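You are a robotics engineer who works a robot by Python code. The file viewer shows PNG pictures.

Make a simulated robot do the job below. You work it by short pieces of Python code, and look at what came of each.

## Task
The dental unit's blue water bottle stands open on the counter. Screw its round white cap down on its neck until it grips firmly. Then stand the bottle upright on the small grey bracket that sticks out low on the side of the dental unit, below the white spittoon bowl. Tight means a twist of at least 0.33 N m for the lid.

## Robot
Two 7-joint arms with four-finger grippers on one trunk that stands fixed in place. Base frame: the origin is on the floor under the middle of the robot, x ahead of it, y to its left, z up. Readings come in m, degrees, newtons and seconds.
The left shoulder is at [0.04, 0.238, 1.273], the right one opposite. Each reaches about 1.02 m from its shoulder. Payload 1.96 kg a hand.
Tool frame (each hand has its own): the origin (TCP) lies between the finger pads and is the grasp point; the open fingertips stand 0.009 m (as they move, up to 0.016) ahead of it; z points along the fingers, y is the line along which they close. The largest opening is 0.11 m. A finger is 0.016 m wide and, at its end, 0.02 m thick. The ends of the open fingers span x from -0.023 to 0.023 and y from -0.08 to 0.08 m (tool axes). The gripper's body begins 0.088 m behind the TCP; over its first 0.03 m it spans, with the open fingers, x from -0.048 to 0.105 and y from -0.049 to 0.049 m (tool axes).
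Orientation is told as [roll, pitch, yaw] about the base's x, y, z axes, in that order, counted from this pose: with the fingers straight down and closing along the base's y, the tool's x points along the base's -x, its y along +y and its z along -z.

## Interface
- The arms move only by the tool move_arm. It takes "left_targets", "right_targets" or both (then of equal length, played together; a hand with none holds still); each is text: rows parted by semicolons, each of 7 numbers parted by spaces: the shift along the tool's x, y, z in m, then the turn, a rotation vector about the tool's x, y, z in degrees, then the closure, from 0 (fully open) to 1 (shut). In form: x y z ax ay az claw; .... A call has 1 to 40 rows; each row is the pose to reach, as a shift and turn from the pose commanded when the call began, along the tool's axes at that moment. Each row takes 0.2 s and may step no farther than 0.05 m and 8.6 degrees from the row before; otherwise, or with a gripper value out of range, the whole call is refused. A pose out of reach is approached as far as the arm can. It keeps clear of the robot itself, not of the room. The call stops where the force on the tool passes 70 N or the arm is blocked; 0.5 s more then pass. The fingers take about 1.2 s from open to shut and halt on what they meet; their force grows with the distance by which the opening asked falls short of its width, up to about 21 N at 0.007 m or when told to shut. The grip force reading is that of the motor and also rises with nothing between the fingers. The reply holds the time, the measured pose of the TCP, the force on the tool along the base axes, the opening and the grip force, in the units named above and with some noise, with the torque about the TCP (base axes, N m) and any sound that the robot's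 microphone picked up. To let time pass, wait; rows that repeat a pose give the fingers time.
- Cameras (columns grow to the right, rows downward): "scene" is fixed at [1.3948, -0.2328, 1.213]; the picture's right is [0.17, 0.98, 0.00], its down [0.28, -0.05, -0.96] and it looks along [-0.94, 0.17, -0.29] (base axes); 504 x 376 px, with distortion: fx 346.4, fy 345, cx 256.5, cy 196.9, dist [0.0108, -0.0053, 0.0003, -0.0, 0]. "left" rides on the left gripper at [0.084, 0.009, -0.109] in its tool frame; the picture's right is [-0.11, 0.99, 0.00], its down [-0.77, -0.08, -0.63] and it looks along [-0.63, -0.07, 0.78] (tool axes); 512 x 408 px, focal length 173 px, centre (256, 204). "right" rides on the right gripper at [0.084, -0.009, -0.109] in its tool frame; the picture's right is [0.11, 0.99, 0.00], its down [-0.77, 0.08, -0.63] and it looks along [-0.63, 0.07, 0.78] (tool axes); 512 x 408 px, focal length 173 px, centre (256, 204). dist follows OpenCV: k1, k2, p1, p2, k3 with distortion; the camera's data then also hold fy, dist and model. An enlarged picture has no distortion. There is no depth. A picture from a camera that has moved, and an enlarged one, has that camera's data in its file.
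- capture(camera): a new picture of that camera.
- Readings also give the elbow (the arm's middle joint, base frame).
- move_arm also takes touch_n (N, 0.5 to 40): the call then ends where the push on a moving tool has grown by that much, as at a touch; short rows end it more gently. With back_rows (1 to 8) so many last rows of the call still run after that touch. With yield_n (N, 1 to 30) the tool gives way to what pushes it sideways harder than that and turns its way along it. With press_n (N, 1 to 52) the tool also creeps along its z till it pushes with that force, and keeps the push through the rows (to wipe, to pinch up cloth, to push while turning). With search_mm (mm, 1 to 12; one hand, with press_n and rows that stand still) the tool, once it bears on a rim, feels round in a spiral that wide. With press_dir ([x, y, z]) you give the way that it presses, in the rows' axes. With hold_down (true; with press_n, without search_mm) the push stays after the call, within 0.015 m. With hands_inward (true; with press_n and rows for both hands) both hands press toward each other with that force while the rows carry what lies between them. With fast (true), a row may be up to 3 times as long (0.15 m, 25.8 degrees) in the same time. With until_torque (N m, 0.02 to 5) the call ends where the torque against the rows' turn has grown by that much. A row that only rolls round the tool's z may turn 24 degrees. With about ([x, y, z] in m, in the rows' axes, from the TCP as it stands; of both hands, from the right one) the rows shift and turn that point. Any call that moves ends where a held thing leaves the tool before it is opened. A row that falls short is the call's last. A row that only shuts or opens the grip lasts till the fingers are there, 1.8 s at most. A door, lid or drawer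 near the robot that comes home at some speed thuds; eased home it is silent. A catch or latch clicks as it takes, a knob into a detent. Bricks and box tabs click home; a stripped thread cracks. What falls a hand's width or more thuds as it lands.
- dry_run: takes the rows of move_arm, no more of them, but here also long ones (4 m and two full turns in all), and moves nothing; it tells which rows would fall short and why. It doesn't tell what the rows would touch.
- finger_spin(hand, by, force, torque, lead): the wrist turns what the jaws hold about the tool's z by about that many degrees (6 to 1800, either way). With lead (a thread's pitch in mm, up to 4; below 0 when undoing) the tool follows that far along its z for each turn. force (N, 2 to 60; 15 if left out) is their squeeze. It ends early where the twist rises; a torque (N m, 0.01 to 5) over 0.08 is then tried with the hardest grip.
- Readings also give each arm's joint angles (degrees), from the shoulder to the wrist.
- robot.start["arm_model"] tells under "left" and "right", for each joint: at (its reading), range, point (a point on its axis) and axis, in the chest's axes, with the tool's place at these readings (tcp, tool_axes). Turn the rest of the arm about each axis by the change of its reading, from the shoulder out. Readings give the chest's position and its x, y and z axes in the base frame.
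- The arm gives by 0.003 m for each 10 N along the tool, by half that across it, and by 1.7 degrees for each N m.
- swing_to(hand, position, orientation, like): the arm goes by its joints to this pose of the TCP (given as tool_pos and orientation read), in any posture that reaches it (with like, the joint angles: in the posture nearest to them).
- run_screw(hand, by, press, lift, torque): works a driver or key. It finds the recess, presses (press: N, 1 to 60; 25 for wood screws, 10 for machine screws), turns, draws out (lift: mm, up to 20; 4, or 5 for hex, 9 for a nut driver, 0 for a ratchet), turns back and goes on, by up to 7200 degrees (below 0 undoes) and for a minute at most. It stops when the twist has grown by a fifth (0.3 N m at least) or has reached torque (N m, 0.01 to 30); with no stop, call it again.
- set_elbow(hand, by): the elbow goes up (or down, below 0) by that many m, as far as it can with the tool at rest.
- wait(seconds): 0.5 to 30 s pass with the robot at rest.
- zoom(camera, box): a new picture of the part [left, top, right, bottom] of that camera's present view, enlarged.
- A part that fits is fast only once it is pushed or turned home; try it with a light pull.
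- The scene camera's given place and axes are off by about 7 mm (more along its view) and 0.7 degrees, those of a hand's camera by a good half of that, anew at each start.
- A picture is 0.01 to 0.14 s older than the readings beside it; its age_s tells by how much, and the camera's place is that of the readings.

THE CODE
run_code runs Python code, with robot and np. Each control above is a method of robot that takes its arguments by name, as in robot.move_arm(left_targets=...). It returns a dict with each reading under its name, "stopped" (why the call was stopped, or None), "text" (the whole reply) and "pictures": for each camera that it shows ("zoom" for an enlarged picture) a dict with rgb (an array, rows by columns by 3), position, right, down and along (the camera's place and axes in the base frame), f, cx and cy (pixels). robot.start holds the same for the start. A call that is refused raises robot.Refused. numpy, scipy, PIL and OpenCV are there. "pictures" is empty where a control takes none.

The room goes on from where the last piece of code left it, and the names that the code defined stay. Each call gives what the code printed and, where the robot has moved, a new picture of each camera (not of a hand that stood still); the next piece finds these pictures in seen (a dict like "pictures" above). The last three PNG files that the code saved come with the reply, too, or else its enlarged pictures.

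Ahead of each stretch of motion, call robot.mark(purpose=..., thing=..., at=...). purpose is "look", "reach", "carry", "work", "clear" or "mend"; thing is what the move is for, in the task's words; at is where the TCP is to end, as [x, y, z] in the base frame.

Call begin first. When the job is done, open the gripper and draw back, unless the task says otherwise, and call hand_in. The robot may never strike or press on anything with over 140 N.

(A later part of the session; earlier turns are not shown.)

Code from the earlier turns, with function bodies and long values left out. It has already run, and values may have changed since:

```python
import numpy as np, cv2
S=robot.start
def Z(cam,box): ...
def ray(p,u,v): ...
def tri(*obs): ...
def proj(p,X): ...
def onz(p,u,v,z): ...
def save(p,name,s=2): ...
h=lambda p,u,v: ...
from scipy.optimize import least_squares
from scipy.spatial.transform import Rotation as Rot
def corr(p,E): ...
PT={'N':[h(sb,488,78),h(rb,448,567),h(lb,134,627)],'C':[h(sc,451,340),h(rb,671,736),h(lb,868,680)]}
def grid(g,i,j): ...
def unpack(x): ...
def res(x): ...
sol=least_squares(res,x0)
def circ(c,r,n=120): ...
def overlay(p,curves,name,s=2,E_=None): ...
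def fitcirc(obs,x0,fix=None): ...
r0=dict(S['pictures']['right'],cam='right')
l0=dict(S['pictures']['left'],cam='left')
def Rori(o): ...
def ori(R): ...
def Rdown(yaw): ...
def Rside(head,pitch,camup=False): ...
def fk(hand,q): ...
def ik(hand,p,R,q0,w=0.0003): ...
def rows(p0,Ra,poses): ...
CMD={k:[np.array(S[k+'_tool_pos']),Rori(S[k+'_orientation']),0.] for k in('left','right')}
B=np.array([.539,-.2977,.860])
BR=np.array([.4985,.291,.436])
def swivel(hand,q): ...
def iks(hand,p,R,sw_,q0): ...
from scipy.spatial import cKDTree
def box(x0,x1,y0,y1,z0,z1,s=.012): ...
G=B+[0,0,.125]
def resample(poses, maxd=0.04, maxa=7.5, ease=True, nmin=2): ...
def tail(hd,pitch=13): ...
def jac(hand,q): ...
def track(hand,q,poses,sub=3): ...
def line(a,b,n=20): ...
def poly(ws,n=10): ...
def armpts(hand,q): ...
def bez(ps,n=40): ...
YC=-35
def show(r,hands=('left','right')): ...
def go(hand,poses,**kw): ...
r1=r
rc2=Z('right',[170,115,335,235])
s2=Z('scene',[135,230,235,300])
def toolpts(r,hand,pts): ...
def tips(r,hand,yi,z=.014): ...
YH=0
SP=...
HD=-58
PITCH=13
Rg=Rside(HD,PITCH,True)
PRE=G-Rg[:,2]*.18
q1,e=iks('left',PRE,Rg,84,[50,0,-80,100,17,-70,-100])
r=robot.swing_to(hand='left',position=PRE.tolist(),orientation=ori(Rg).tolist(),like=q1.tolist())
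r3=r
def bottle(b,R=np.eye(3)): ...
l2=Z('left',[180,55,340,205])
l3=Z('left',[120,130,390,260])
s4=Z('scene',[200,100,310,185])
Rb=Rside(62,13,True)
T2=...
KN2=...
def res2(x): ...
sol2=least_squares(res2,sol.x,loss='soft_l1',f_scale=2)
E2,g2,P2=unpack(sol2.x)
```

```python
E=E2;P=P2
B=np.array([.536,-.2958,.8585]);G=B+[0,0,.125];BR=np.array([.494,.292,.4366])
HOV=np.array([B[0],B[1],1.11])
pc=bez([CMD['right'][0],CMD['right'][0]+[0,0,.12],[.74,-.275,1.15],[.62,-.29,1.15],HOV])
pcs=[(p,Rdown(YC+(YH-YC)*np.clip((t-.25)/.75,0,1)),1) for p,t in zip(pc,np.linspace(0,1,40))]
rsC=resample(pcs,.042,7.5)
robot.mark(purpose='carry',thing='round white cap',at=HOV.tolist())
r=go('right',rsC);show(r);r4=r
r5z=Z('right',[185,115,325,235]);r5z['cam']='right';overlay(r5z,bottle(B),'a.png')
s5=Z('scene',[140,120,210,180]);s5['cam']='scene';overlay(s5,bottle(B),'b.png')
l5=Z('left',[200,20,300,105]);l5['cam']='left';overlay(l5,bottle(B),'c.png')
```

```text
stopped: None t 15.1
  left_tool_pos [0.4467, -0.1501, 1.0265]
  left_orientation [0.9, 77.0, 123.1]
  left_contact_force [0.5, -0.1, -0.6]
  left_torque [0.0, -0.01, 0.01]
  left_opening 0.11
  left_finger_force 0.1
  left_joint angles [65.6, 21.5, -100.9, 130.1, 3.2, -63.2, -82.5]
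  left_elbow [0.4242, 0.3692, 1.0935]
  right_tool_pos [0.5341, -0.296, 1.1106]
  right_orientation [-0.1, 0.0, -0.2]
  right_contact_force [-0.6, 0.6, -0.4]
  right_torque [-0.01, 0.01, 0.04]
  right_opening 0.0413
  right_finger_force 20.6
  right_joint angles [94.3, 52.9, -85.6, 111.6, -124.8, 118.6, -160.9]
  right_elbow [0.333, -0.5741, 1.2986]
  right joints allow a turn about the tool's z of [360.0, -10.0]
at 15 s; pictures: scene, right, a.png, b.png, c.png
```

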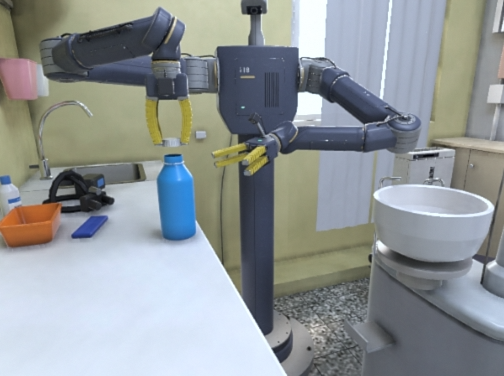

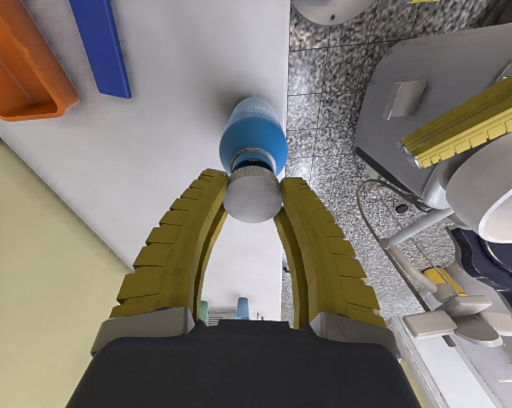

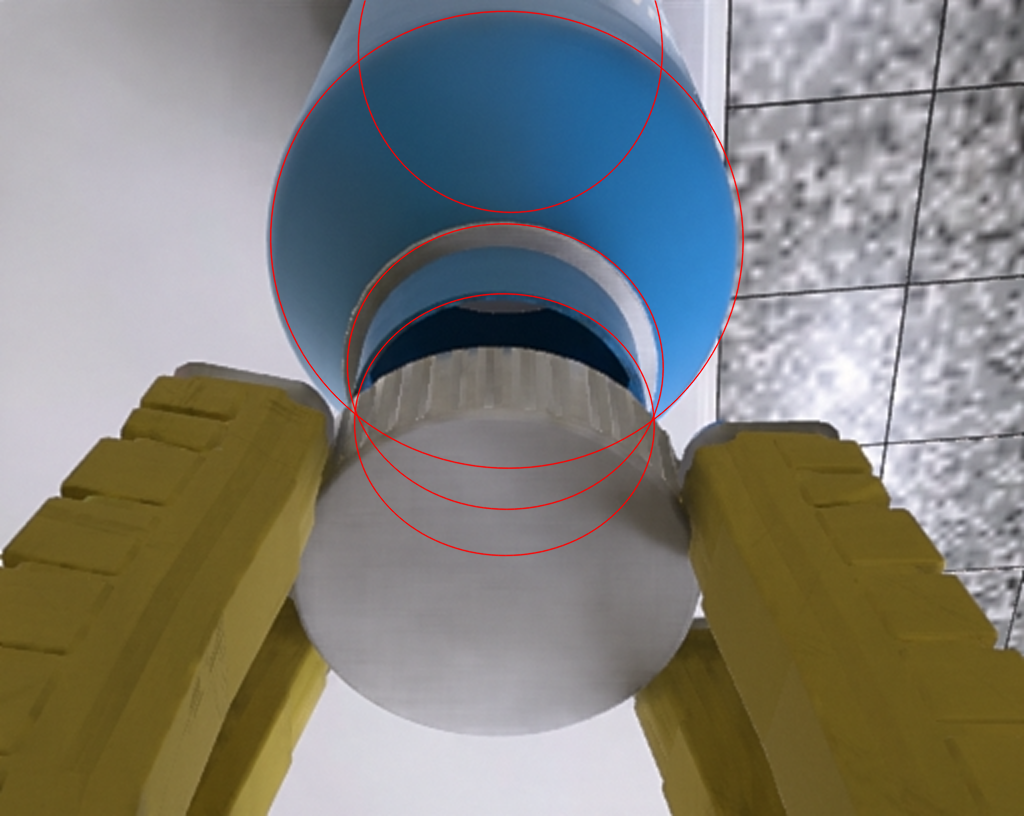

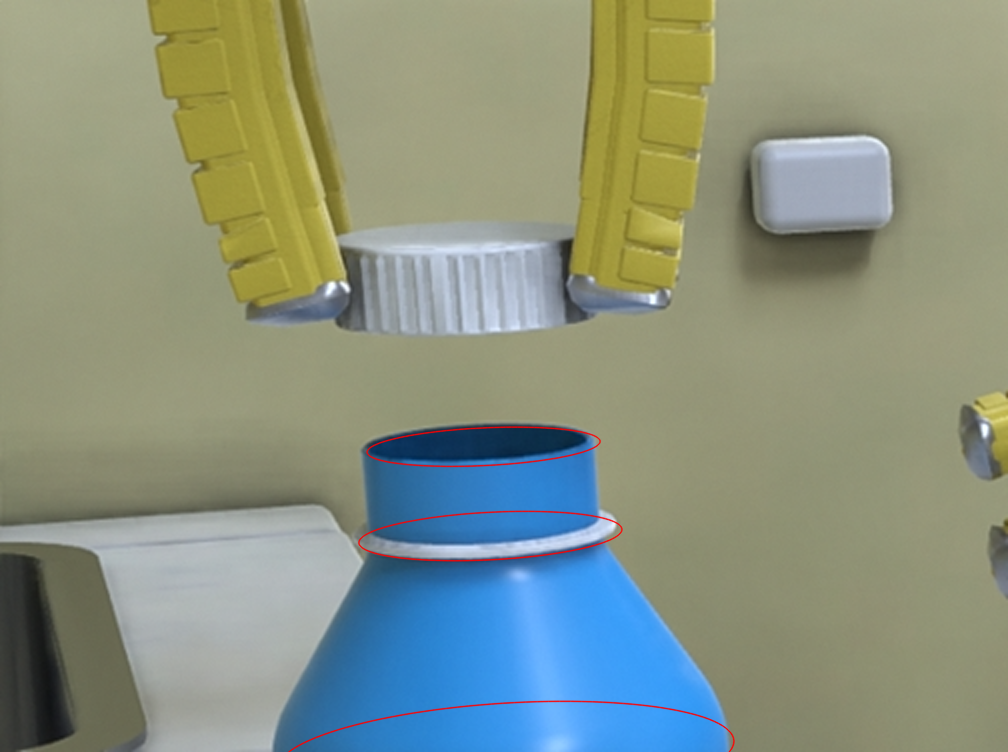

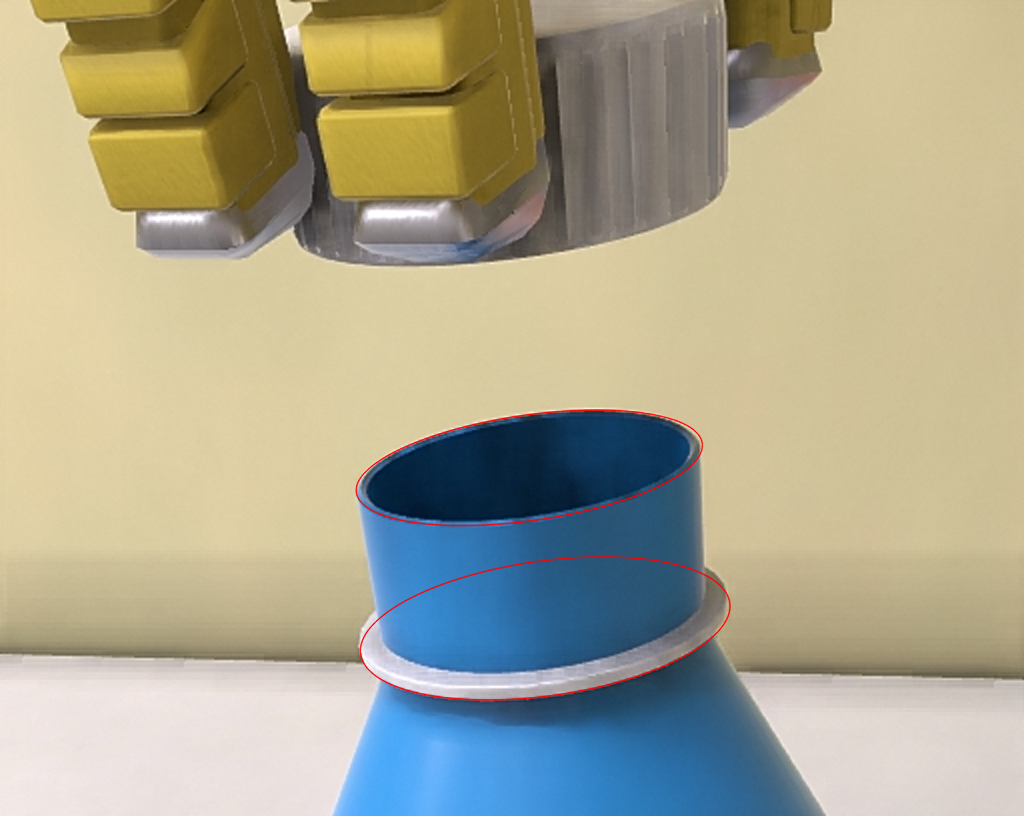

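```python
SP=cKDTree(np.vstack([np.linspace([.406,.326,.68],[.406,.326,.966],20),np.linspace([.406,.326,.966],[.483,.347,.966],8),circ([.597,.364,.938],.148),circ([.597,.364,.86],.142),circ([.597,.364,.8],.115),circ([.585,.368,.745],.13),circ([.585,.368,.775],.13)]))
Rg=Rside(HD,PITCH,True)
BOT=np.vstack([circ([0,0,z],r_,24) for z,r_ in[(0,.044),(.05,.044),(.1,.044),(.148,.044),(.213,.025)]])-[0,0,.125]
HS=np.vstack([box(-.023,.023,-.068,.068,-.09,.014,.03),box(-.048,.03,-.05,.05,-.16,-.088,.03),box(.03,.12,-.01,.028,-.14,-.095,.03),box(-.055,.055,-.055,.055,-.27,-.15,.04)])
nC=np.array([-.184,.983]);pC=np.array([.45,-.25])+nC*.01
def dcounter(X):
    a=(X[:,:2]-pC)@nC;b=X[:,2]-.8585
    return np.where((a>0)&(b>0),np.hypot(a,b),np.maximum(a,b))
def dunit(X):
    wy=np.interp(X[:,0],[.31,.385,.48,.66,.82],[.385,.345,.345,.38,.43]);a=wy-X[:,1];b=X[:,2]-.68
    return np.where((a>0)&(b>0),np.hypot(a,b),np.maximum(a,b))
def carry(cp,n=60): return [(c[:3],Rside(c[3],PITCH,True),1) for c in bez(cp,n)]
def report(q,rs):
    Q=track('left',q,rs)
    for (p,R,_),q in zip(rs,Q):
        A=armpts('left',q);H=HS@R.T+p;Bt=BOT+p
        print(np.round(p,3),np.round(q),'arm-sp %.3f hand-sp %.3f bot-sp %.3f | cnt bot %.3f hand %.3f | unit bot %.3f hand %.3f'%(SP.query(A)[0].min()-.058,SP.query(H)[0].min(),SP.query(Bt)[0].min(),dcounter(Bt).min(),dcounter(H).min(),dunit(Bt).min(),dunit(H).min()))
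qg=track('left',r4['left_joint angles'],line(CMD['left'],(G,Rg,0),8))[-1]
PB=BR+[0,0,.18]-np.array([-.0,.04,0])
cp=[[*G,HD],[*(G+[0,0,.08]),HD],[.58,-.12,1.1,-25],[.62,-.08,.95,-5],[.62,-.1,.62,0],[.52,.12,.615,50],[*PB,60]]
rs=resample(carry(cp),.04,7);print(len(rs));report(qg,rs)
```

```text
23
[ 0.537 -0.293  0.999] [  67.    4. -100.  101.    1.  -50.  -82.] arm-sp 0.108 hand-sp 0.287 bot-sp 0.468 | cnt bot 0.015 hand 0.113 | unit bot 0.635 hand 0.498
[ 0.542 -0.275  1.022] [ 69.   5. -98. 105.   6. -56. -82.] arm-sp 0.111 hand-sp 0.288 bot-sp 0.450 | cnt bot 0.039 hand 0.138 | unit bot 0.626 hand 0.505
[ 0.551 -0.243  1.034] [ 67.   7. -96. 109.  10. -66. -80.] arm-sp 0.096 hand-sp 0.287 bot-sp 0.418 | cnt bot 0.051 hand 0.150 | unit bot 0.603 hand 0.503
[ 0.561 -0.214  1.031] [ 65.   9. -94. 111.  11. -75. -78.] arm-sp 0.074 hand-sp 0.285 bot-sp 0.388 | cnt bot 0.048 hand 0.147 | unit bot 0.576 hand 0.493
[ 0.57  -0.186  1.016] [ 61.  10. -92. 112.  10. -82. -76.] arm-sp 0.048 hand-sp 0.283 bot-sp 0.359 | cnt bot 0.033 hand 0.132 | unit bot 0.546 hand 0.483
[ 0.578 -0.16   0.991] [ 57.  10. -91. 111.   8. -88. -73.] arm-sp 0.020 hand-sp 0.277 bot-sp 0.333 | cnt bot 0.014 hand 0.107 | unit bot 0.514 hand 0.466
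[ 0.584 -0.137  0.961] [ 53.  10. -91. 108.   5. -92. -70.] arm-sp 0.001 hand-sp 0.265 bot-sp 0.310 | cnt bot 0.032 hand 0.078 | unit bot 0.484 hand 0.447
[ 0.588 -0.118  0.928] [ 49.  10. -90. 105.   1. -95. -67.] arm-sp -0.002 hand-sp 0.253 bot-sp 0.290 | cnt bot 0.051 hand 0.053 | unit bot 0.456 hand 0.429
[ 0.59  -0.1    0.894] [ 45.  10. -90. 101.  -2. -98. -63.] arm-sp 0.012 hand-sp 0.242 bot-sp 0.273 | cnt bot 0.068 hand 0.046 | unit bot 0.431 hand 0.410
[ 0.59  -0.082  0.86 ] [  42.    9.  -89.   97.   -5. -100.  -60.] arm-sp 0.030 hand-sp 0.234 bot-sp 0.260 | cnt bot 0.085 hand 0.061 | unit bot 0.408 hand 0.393
[ 0.589 -0.065  0.825] [  38.    8.  -88.   92.   -7. -101.  -56.] arm-sp 0.049 hand-sp 0.219 bot-sp 0.243 | cnt bot 0.103 hand 0.076 | unit bot 0.387 hand 0.374
[ 0.586 -0.046  0.792] [  35.    7.  -87.   87.  -10. -103.  -52.] arm-sp 0.069 hand-sp 0.205 bot-sp 0.229 | cnt bot 0.121 hand 0.096 | unit bot 0.367 hand 0.351
[ 0.582 -0.026  0.759] [  32.    6.  -86.   81.  -11. -105.  -47.] arm-sp 0.089 hand-sp 0.194 bot-sp 0.219 | cnt bot 0.142 hand 0.118 | unit bot 0.347 hand 0.326
[ 0.576 -0.004  0.728] [  29.    5.  -84.   75.  -13. -106.  -43.] arm-sp 0.109 hand-sp 0.172 bot-sp 0.199 | cnt bot 0.164 hand 0.127 | unit bot 0.323 hand 0.299
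[0.568 0.02  0.7  ] [  27.    4.  -81.   70.  -14. -108.  -38.] arm-sp 0.129 hand-sp 0.151 bot-sp 0.176 | cnt bot 0.190 hand 0.126 | unit bot 0.297 hand 0.272
[0.558 0.048 0.674] [  24.    2.  -78.   65.  -15. -110.  -34.] arm-sp 0.146 hand-sp 0.135 bot-sp 0.155 | cnt bot 0.219 hand 0.128 | unit bot 0.268 hand 0.241
[0.547 0.078 0.653] [  22.    2.  -75.   60.  -15. -112.  -29.] arm-sp 0.159 hand-sp 0.124 bot-sp 0.137 | cnt bot 0.251 hand 0.134 | unit bot 0.235 hand 0.209
[0.536 0.111 0.637] [  21.    1.  -71.   57.  -14. -114.  -25.] arm-sp 0.167 hand-sp 0.118 bot-sp 0.108 | cnt bot 0.285 hand 0.145 | unit bot 0.200 hand 0.175
[0.524 0.146 0.626] [  19.    2.  -67.   55.  -14. -116.  -22.] arm-sp 0.168 hand-sp 0.116 bot-sp 0.081 | cnt bot 0.322 hand 0.160 | unit bot 0.163 hand 0.140
[0.512 0.182 0.619] [  18.    3.  -63.   55.  -13. -119.  -20.] arm-sp 0.163 hand-sp 0.115 bot-sp 0.058 | cnt bot 0.359 hand 0.180 | unit bot 0.125 hand 0.106
[0.502 0.217 0.617] [  16.    4.  -59.   56.  -12. -120.  -19.] arm-sp 0.155 hand-sp 0.087 bot-sp 0.044 | cnt bot 0.395 hand 0.203 | unit bot 0.088 hand 0.075
[0.497 0.24  0.617] [  16.    6.  -57.   58.  -11. -121.  -18.] arm-sp 0.147 hand-sp 0.070 bot-sp 0.041 | cnt bot 0.419 hand 0.221 | unit bot 0.064 hand 0.054
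[0.494 0.252 0.617] [  15.    7.  -56.   59.  -11. -121.  -18.] arm-sp 0.143 hand-sp 0.063 bot-sp 0.040 | cnt bot 0.431 hand 0.230 | unit bot 0.051 hand 0.043
at 15 s; pictures: none, as the robot has not moved
```

```python
CMD['left']=[np.array(r4['left_tool_pos']),Rg,0.]
Gg=G+np.array([-.0005,-.0003,0])
rs=resample(line(CMD['left'],(Gg,Rg,0)),.035,7)
robot.mark(purpose='reach',thing='blue water bottle',at=Gg.tolist())
r=go('left',rs+[(Gg,Rg,1)]);show(r);r6=r
r6z=Z('right',[185,115,325,235]);r6z['cam']='right';overlay(r6z,bottle(B),'a.png')
s6=Z('scene',[120,115,250,250]);s6['cam']='scene';overlay(s6,bottle(B),'b.png')
l6=Z('left',[150,0,340,140]);l6['cam']='left';overlay(l6,bottle(B),'c.png')
```

```text
stopped: None t 18.1
  left_tool_pos [0.535, -0.2959, 0.9834]
  left_orientation [1.0, 76.8, 123.0]
  left_contact_force [-0.2, -0.6, 0.6]
  left_torque [0.02, 0.03, -0.01]
  left_opening 0.0864
  left_finger_force 18.4
  left_joint angles [65.8, 3.4, -99.6, 99.2, -0.5, -48.0, -82.6]
  left_elbow [0.4385, 0.2316, 1.0876]
  right_tool_pos [0.534, -0.296, 1.1107]
  right_orientation [-0.1, 0.0, -0.2]
  right_contact_force [0.1, -0.3, 0.4]
  right_torque [0.0, -0.01, 0.04]
  right_opening 0.0413
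  right_finger_force 20.7
  right_joint angles [94.3, 52.9, -85.6, 111.6, -124.8, 118.6, -160.9]
  right_elbow [0.333, -0.5741, 1.2986]
  left joints allow a turn about the tool's z of [160.0, -150.0]
at 18 s; pictures: scene, left, a.png, b.png, c.png
```

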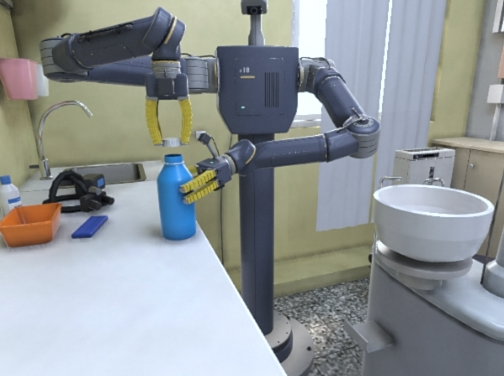

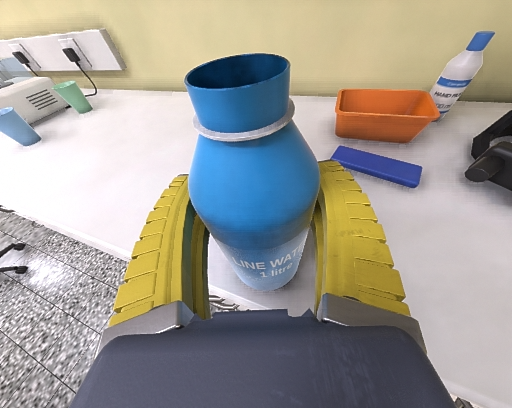

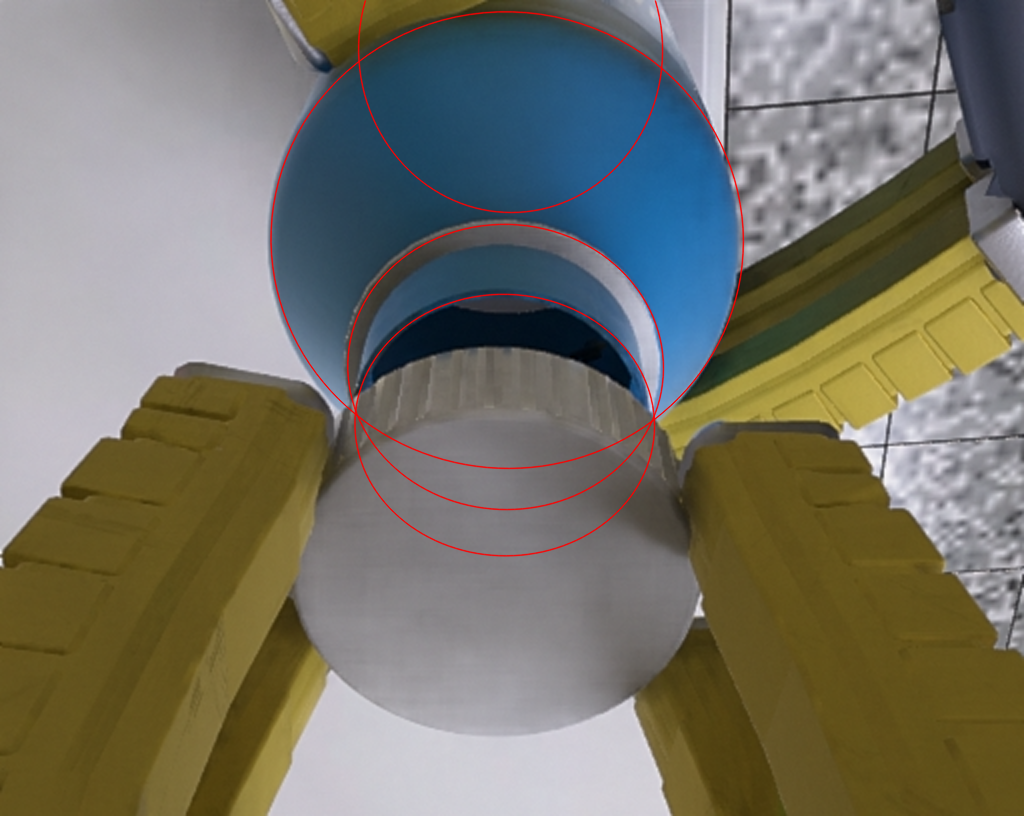

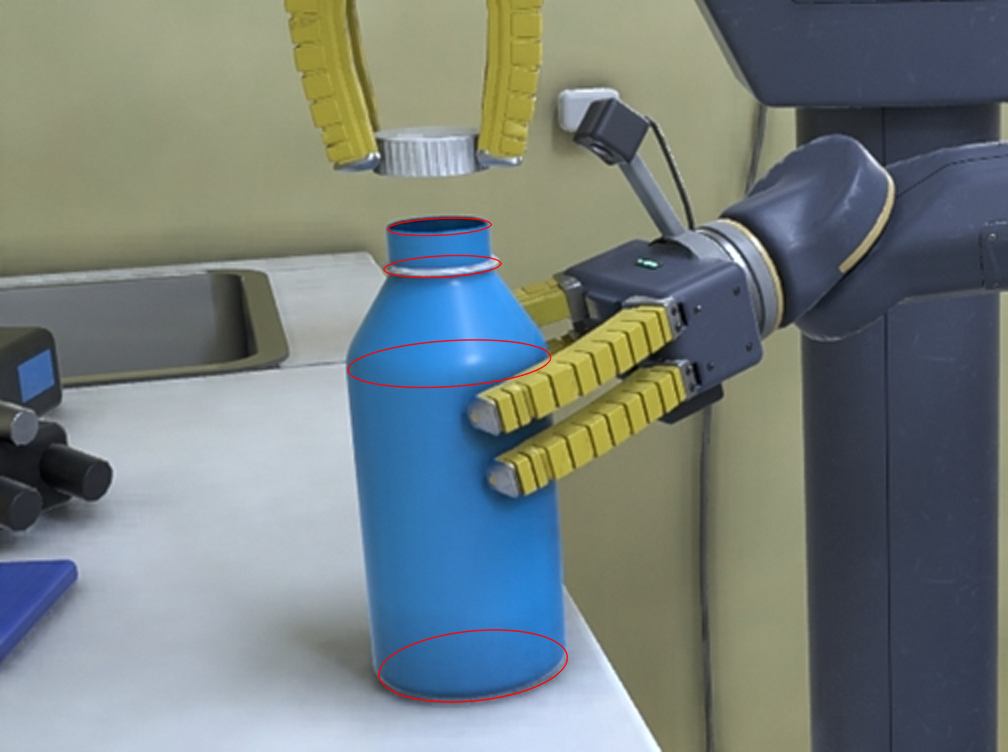

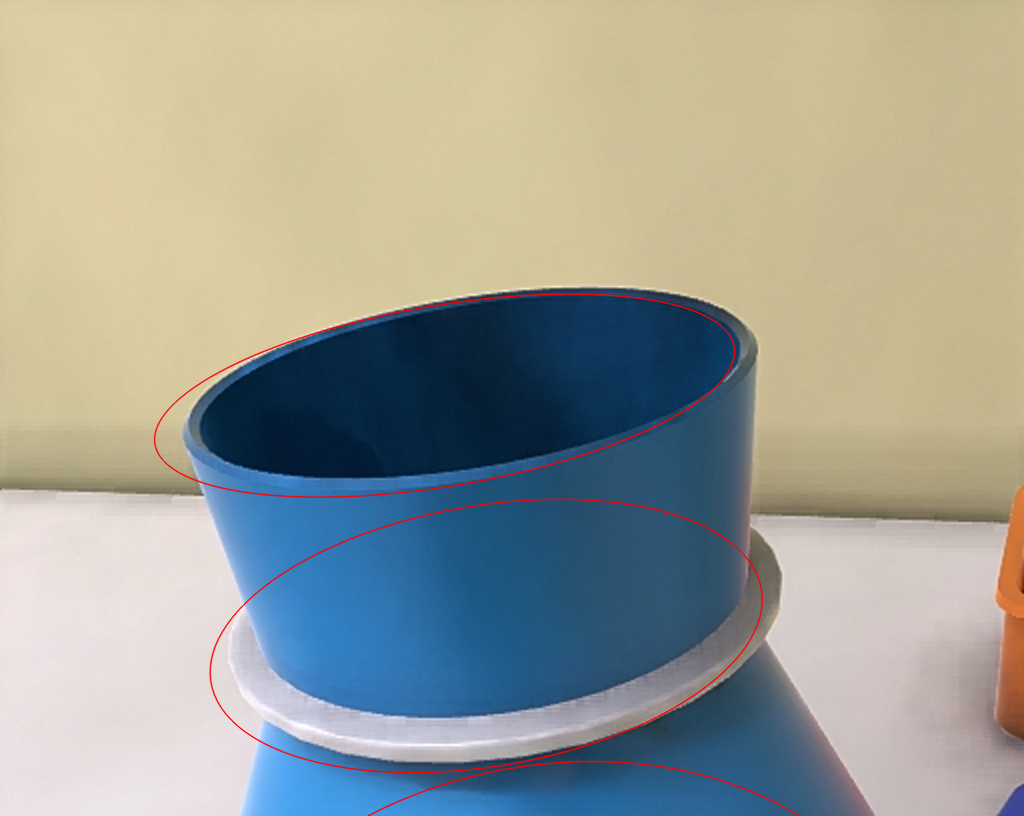

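```python
def cdist(o,c,r_,R=np.eye(3)):
    q=corr(o[0],E);X=circ([0,0,0],r_,720)@R.T+c;uv=proj(q,X);pt=np.array(o[1:]);i=np.argmin(np.linalg.norm(uv[:-1]-pt,axis=1))
    t=uv[i+1]-uv[i];n=np.array([t[1],-t[0]])/np.linalg.norm(t)
    return (pt-uv[i])@n/q['f']*((c-q['position'])@q['along'])
capb=[h(l5,*u) for u in[(297,240),(340,260),(420,266),(560,254),(660,228),(724,192)]]+[h(s5,*u) for u in[(340,325),(400,333),(480,334),(540,329),(585,319)]]+[h(r6z,*u) for u in[(375,383),(430,354),(500,346),(570,356),(635,394)]]
capt=[h(r6z,*u) for u in[(294,590),(340,680),(420,725),(500,735),(600,715),(670,660),(698,590)]]+[h(s5,*u) for u in[(345,234),(460,222),(560,226)]]
f=least_squares(lambda x:[cdist(o,x[:3],x[3]) for o in capb]+[cdist(o,x[:3]+[0,0,x[4]],x[3]) for o in capt],[.534,-.296,1.093,.025,.015],diff_step=1e-4,x_scale=.001);print(f.x,np.round(f.fun*1e3,1))
capc=f.x[:3]
nk=[h(l5,*u) for u in[(358,490),(480,525),(600,508),(702,445),(600,409),(470,425)]]+[h(s5,*u) for u in[(363,449),(470,424),(596,438),(480,461)]]+[h(r5z,*u) for u in[(500,293),(400,330),(610,337)]]
f=least_squares(lambda x:[cdist(o,x[:3],x[3]) for o in nk],[.536,-.296,1.067,.022],diff_step=1e-4,x_scale=.001);print(f.x,np.round(f.fun*1e3,1))
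nk=[h(l6,*u) for u in[(184,430),(350,492),(600,448),(757,345),(590,287),(350,322)]]+[h(r6z,*u) for u in[(500,289),(400,327),(610,333)]]
f=least_squares(lambda x:[cdist(o,x[:3],.0218) for o in nk],[.536,-.296,1.067],diff_step=1e-4,x_scale=.001);print(f.x,np.round(f.fun*1e3,1))
s7=Z('scene',[140,120,210,180]);s7['cam']='scene'
overlay(s7,bottle(B)[:1]+[circ(capc,.025)],'a.png')
r7=Z('right',[215,135,300,200]);r7['cam']='right'
overlay(r7,[circ([*capc[:2],1.068],.0218),circ([*capc[:2],1.0505],.025),circ(capc,.025)],'b.png')
```

```text
[ 0.5342 -0.2964  1.0917  0.0246  0.0156] [-1.1 -0.3 -0.5 -0.9 -0.7  0.   0.1  1.   0.7  0.6  0.9  0.1 -0.1  0.2 -0.1  0.1  0.1 -0.2 -0.1  0.2  0.1  0.4  0.6 -0.4 -0.2  0.3]
[ 0.5359 -0.2962  1.0677  0.0219] [-0.  -0.4 -0.4  0.1  0.2  0.2 -0.4 -0.6  0.1  0.6 -0.1  0.3  0.2]
[ 0.5349 -0.2967  1.0677] [ 0.7 -0.3 -0.  -0.5 -0.2 -0.   0.2  0.9  0.1]
at 18 s; pictures: a.png, b.png
```

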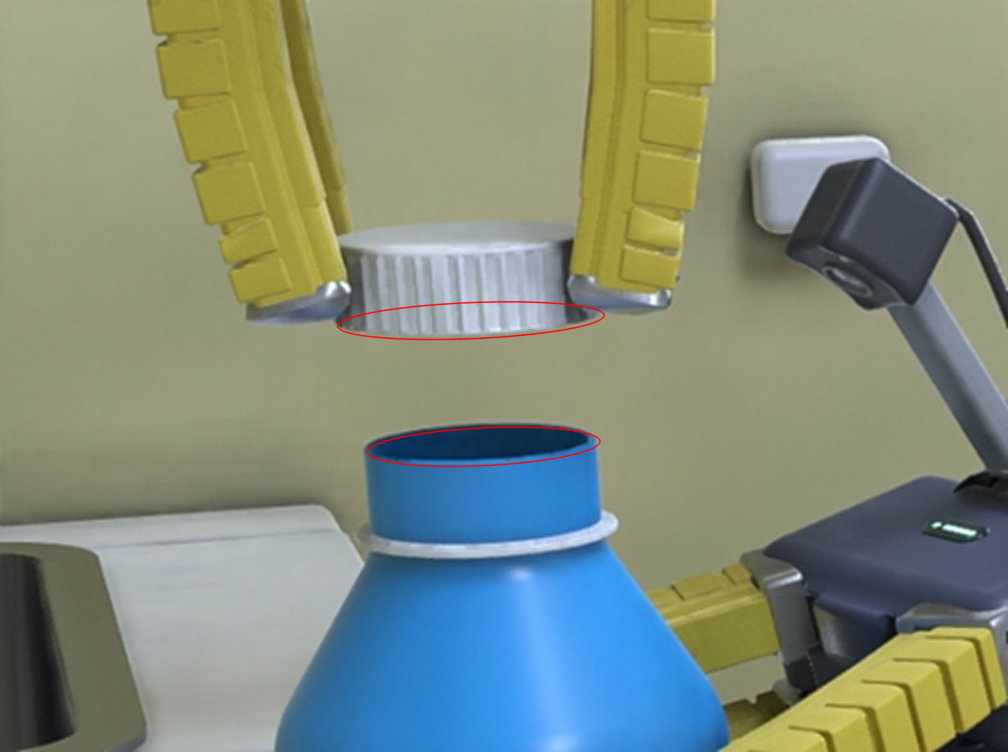

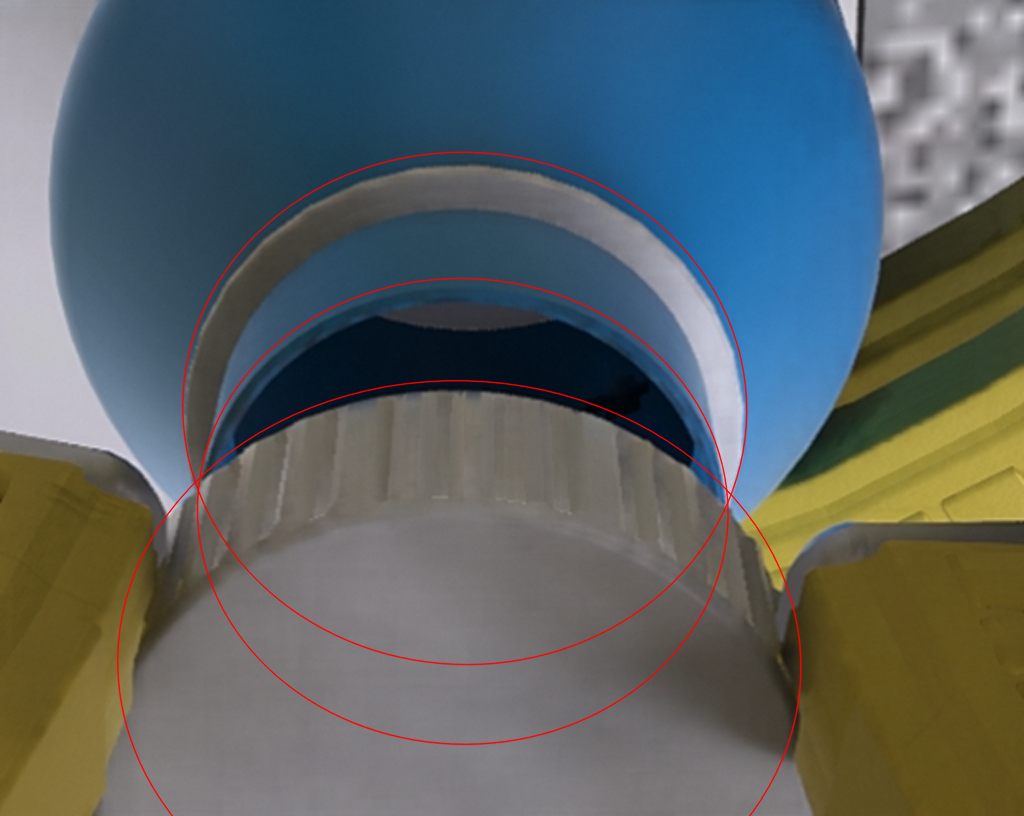

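```python
a=CMD['right'][0].copy();R_=CMD['right'][1]
ps=[(a+[.0008,.0004,-d],R_,1) for d in(.005,.010,.015,.020,.023,.026,.028,.030,.032,.034,.036,.038,.040)]
robot.mark(purpose='carry',thing='round white cap',at=[.535,-.296,1.076])
r=go('right',ps,touch_n=4);show(r);r8=r
s8=Z('scene',[140,120,210,180]);s8['cam']='scene';save(s8,'a.png')
l8=Z('left',[130,0,350,160]);l8['cam']='left';save(l8,'b.png')
```

```text
stopped: stopped in row 12 (right hand): the force on the tool changed by as much as was asked; the commanded pose now lies on the row's line, as far along as the tool got t 21.1
  left_tool_pos [0.535, -0.2959, 0.9834]
  left_orientation [1.0, 77.3, 123.2]
  left_contact_force [0.7, -0.1, 0.4]
  left_torque [-0.09, -0.03, 0.03]
  left_opening 0.0864
  left_finger_force 18.0
  left_joint angles [65.6, 3.5, -99.5, 99.1, -1.0, -47.9, -82.5]
  left_elbow [0.4439, 0.233, 1.0852]
  right_tool_pos [0.5382, -0.2954, 1.0781]
  right_orientation [-0.1, 0.1, -0.2]
  right_contact_force [-0.6, 0.0, 1.3]
  right_torque [0.0, 0.01, 0.01]
  right_opening 0.0413
  right_finger_force 20.2
  right_joint angles [90.9, 53.1, -86.3, 112.0, -126.0, 115.2, -159.0]
  right_elbow [0.3306, -0.573, 1.2779]
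  right joints allow a turn about the tool's z of [360.0, -20.0]
  stopped in row 12 (right hand) the force on the tool changed by as much as was asked; the commanded pose now lies on the row's line, as far along as the tool got
at 21 s; pictures: scene, right, a.png, b.png
```

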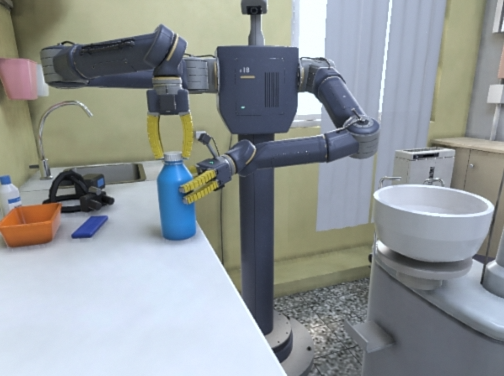

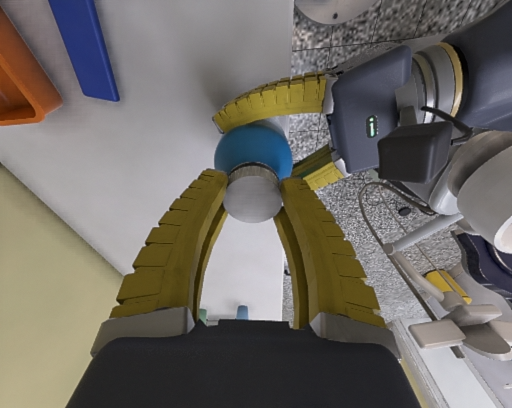

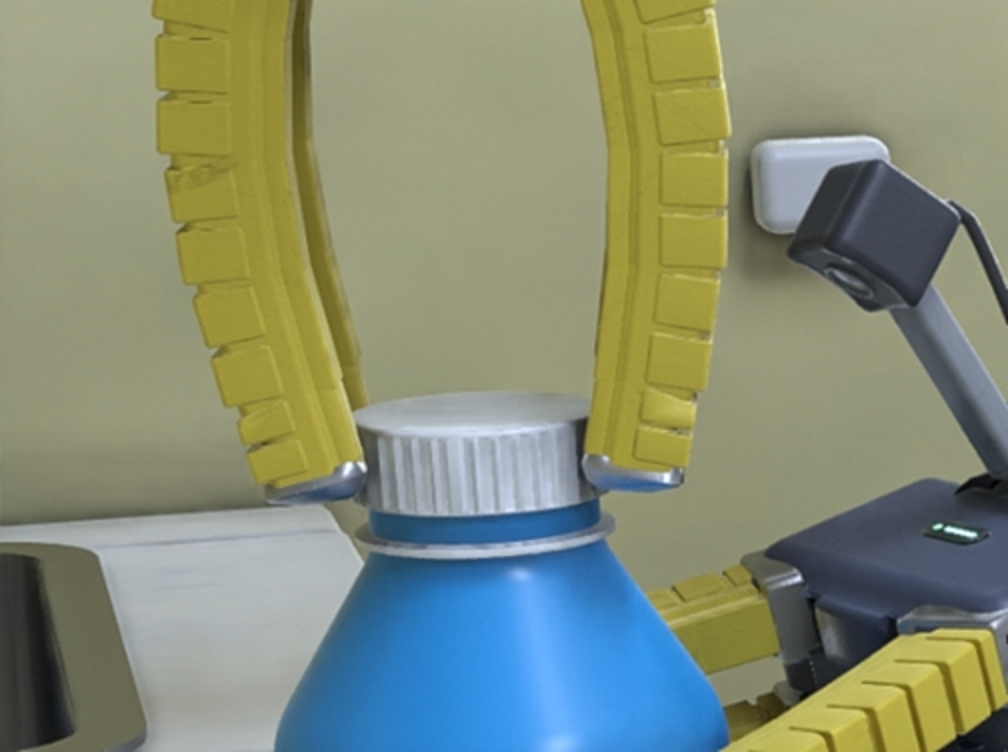

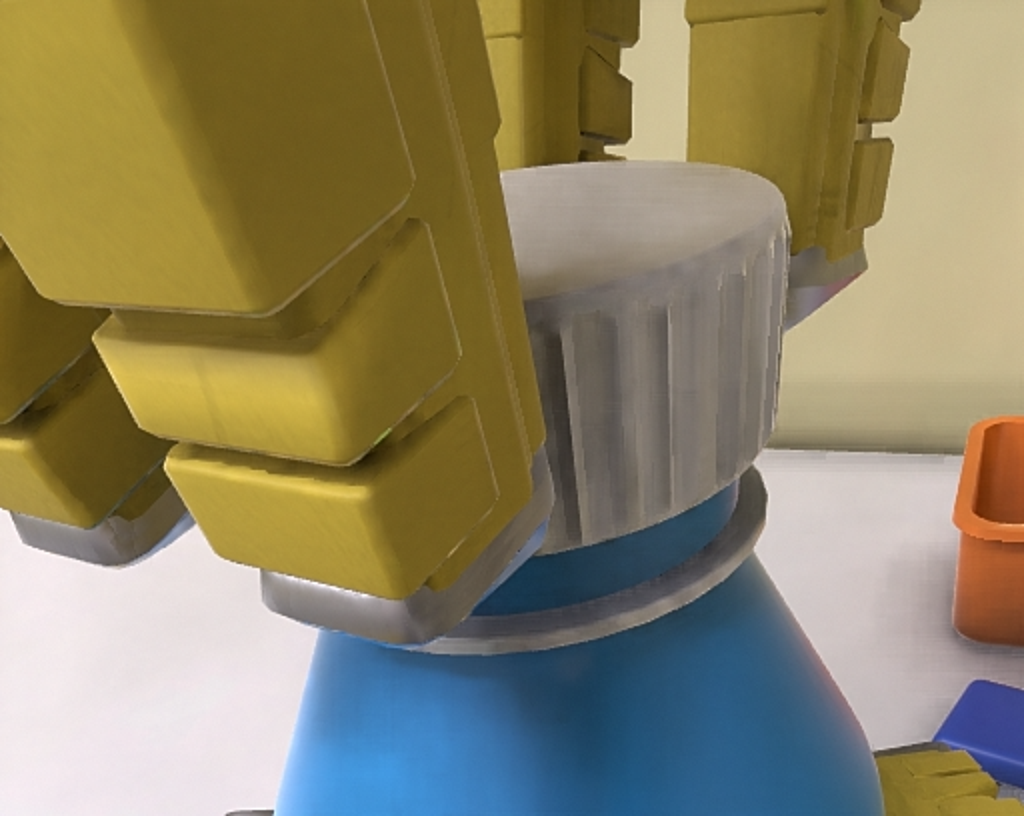

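```python
r8z=Z('right',[210,135,300,230]);r8z['cam']='right'
cc=capc+np.array(r8['right_tool_pos'])-np.array(r6['right_tool_pos']);print(cc,r8z['position']-r7['position'])
nk0=np.array([.5349,-.2965,1.0505])
cs=[circ(cc,.0246),circ(cc+[0,0,.0156],.0246),circ(nk0,.025)]
overlay(r8z,cs,'a.png');overlay(l8,cs,'b.png')
```

```text
[ 0.5384 -0.2958  1.0591] [ 0.0031  0.001  -0.034 ]
at 21 s; pictures: a.png, b.png
```

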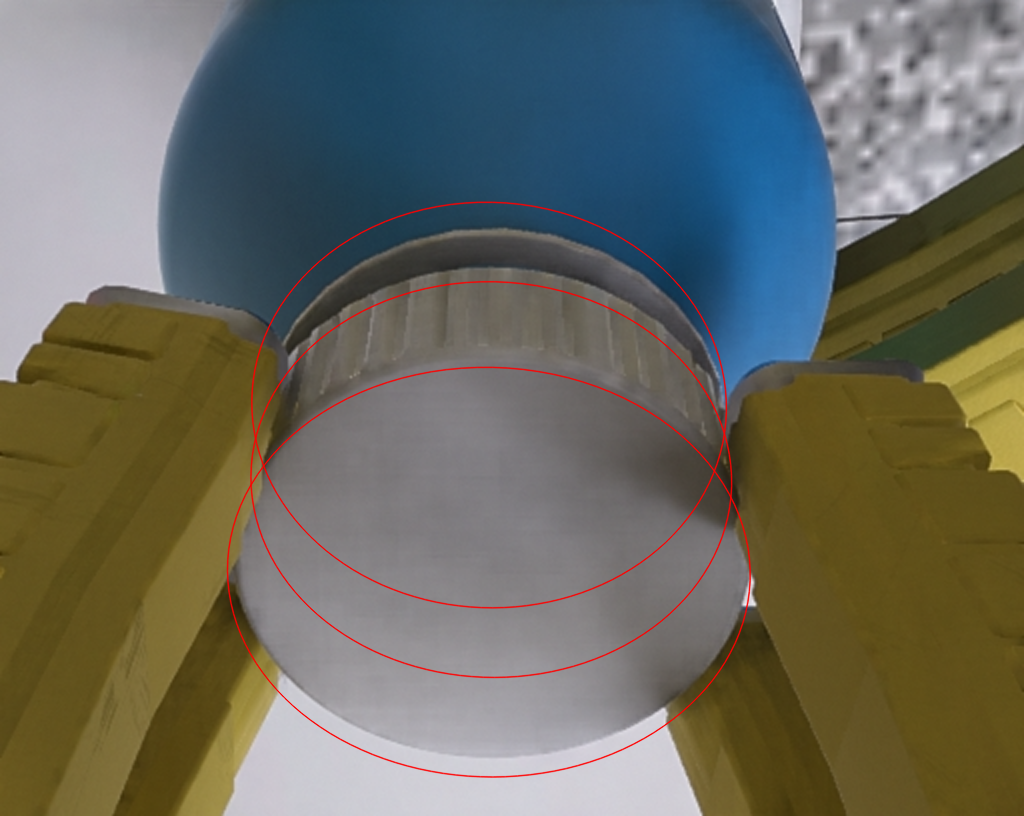

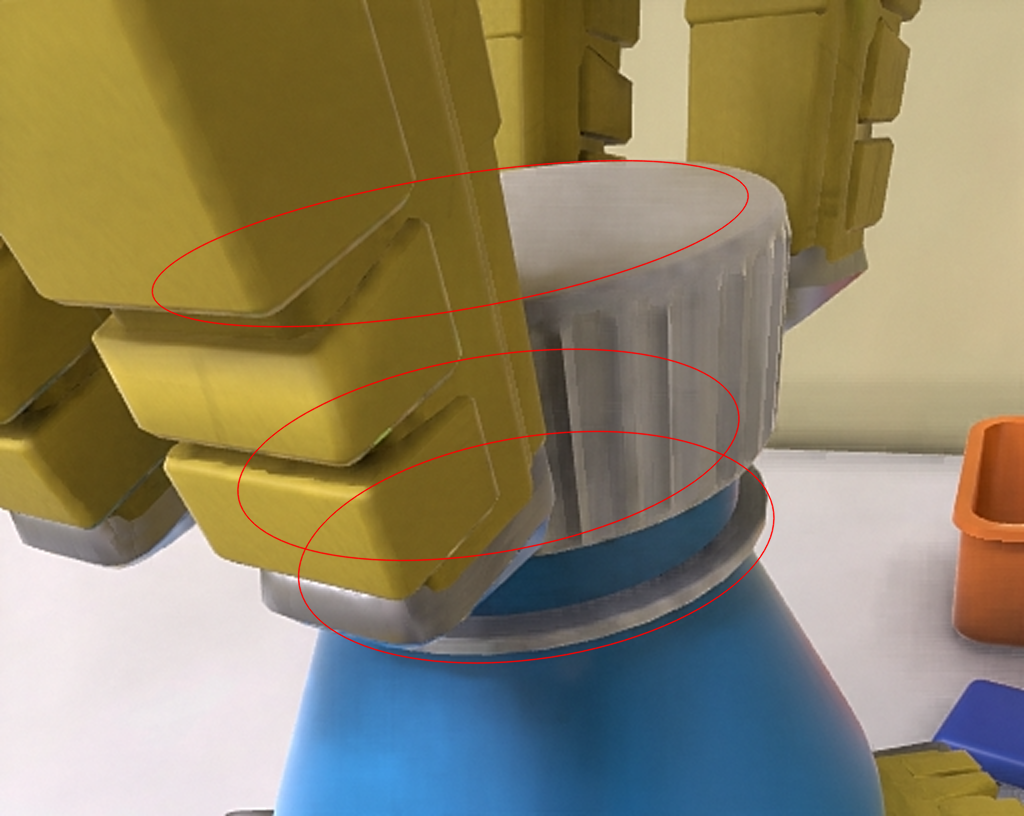

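```python
robot.mark(purpose='work',thing='round white cap',at=[.536,-.296,1.074])
ang=[8]+list(range(20,331,12))
r=robot.move_arm(right_targets='; '.join(f'0 0 0 0 0 {a} 1' for a in ang),press_n=5,until_torque=.25);show(r);r9=r
s9=Z('scene',[140,120,210,180]);s9['cam']='scene';save(s9,'a.png')
l9=Z('left',[100,0,400,300]);l9['cam']='left';save(l9,'b.png')
```

```text
stopped: stopped in row 23 (right hand): the torque grew by the amount asked; the commanded pose is now the measured one t 26.2
  left_tool_pos [0.5366, -0.2971, 0.983]
  left_orientation [1.2, 77.1, 123.6]
  left_contact_force [-0.1, 1.0, 0.1]
  left_torque [-0.1, -0.07, 0.38]
  left_opening 0.0864
  left_finger_force 18.1
  left_joint angles [65.5, 3.4, -99.4, 99.1, -0.8, -48.3, -82.5]
  left_elbow [0.4461, 0.2321, 1.0841]
  right_tool_pos [0.5347, -0.296, 1.0728]
  right_orientation [0.1, -0.2, 104.3]
  right_contact_force [0.1, -0.9, 0.9]
  right_torque [0.04, 0.04, -0.34]
  right_opening 0.0402
  right_finger_force 18.7
  right_joint angles [66.2, 47.1, -51.5, 112.2, -161.7, 152.4, 69.8]
  right_elbow [0.3413, -0.545, 1.162]
  right joints allow a turn about the tool's z of [100.0, -270.0]
  stopped in row 23 (right hand) the torque grew by the amount asked; the commanded pose is now the measured one
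at 26 s; pictures: scene, right, a.png, b.png
```

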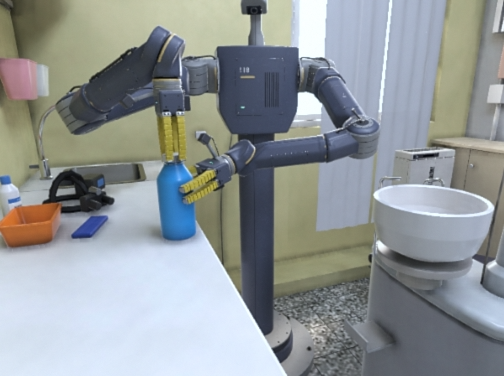

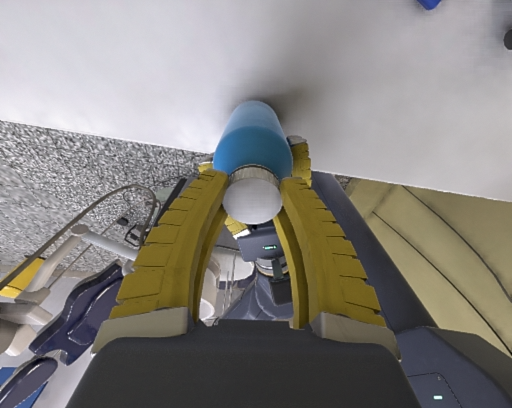

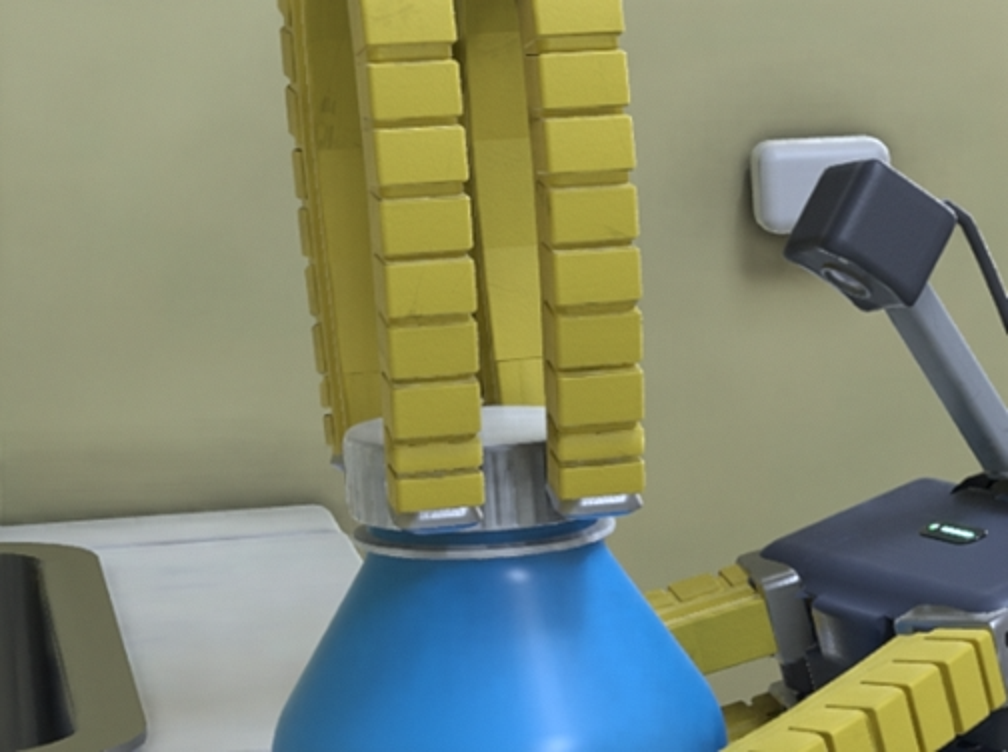

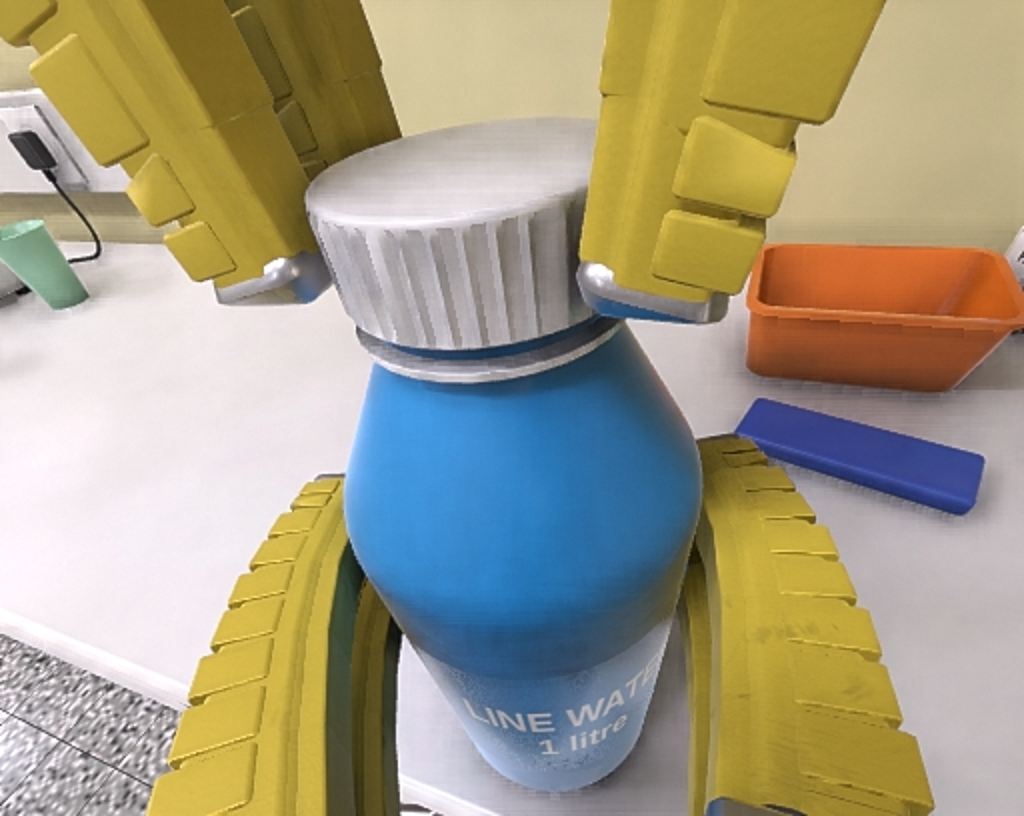

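```python
r=robot.move_arm(right_targets='; '.join(f'0 0 0 0 0 {a} 1' for a in np.arange(1.5,24.1,1.5)),until_torque=.13);show(r);r10=r
l10=Z('left',[100,0,400,300]);l10['cam']='left';save(l10,'b.png')
```

```text
stopped: stopped in row 4 (right hand): the torque grew by the amount asked; the commanded pose is now the measured one t 27.2
  left_tool_pos [0.5364, -0.297, 0.983]
  left_orientation [1.0, 77.1, 122.5]
  left_contact_force [-0.2, 0.4, -0.2]
  left_torque [0.02, -0.05, -0.01]
  left_opening 0.0864
  left_finger_force 18.5
  left_joint angles [65.9, 3.6, -99.7, 98.9, -1.3, -46.7, -82.7]
  left_elbow [0.4437, 0.2347, 1.0868]
  right_tool_pos [0.5345, -0.2959, 1.0728]
  right_orientation [0.1, -0.2, 102.9]
  right_contact_force [0.1, -0.8, 0.1]
  right_torque [0.02, 0.0, -0.01]
  right_opening 0.0402
  right_finger_force 17.9
  right_joint angles [66.0, 47.1, -51.3, 112.2, -161.8, 152.6, 71.0]
  right_elbow [0.3426, -0.5439, 1.1623]
  right joints allow a turn about the tool's z of [100.0, -270.0]
  stopped in row 4 (right hand) the torque grew by the amount asked; the commanded pose is now the measured one
at 27 s; pictures: scene, b.png
```

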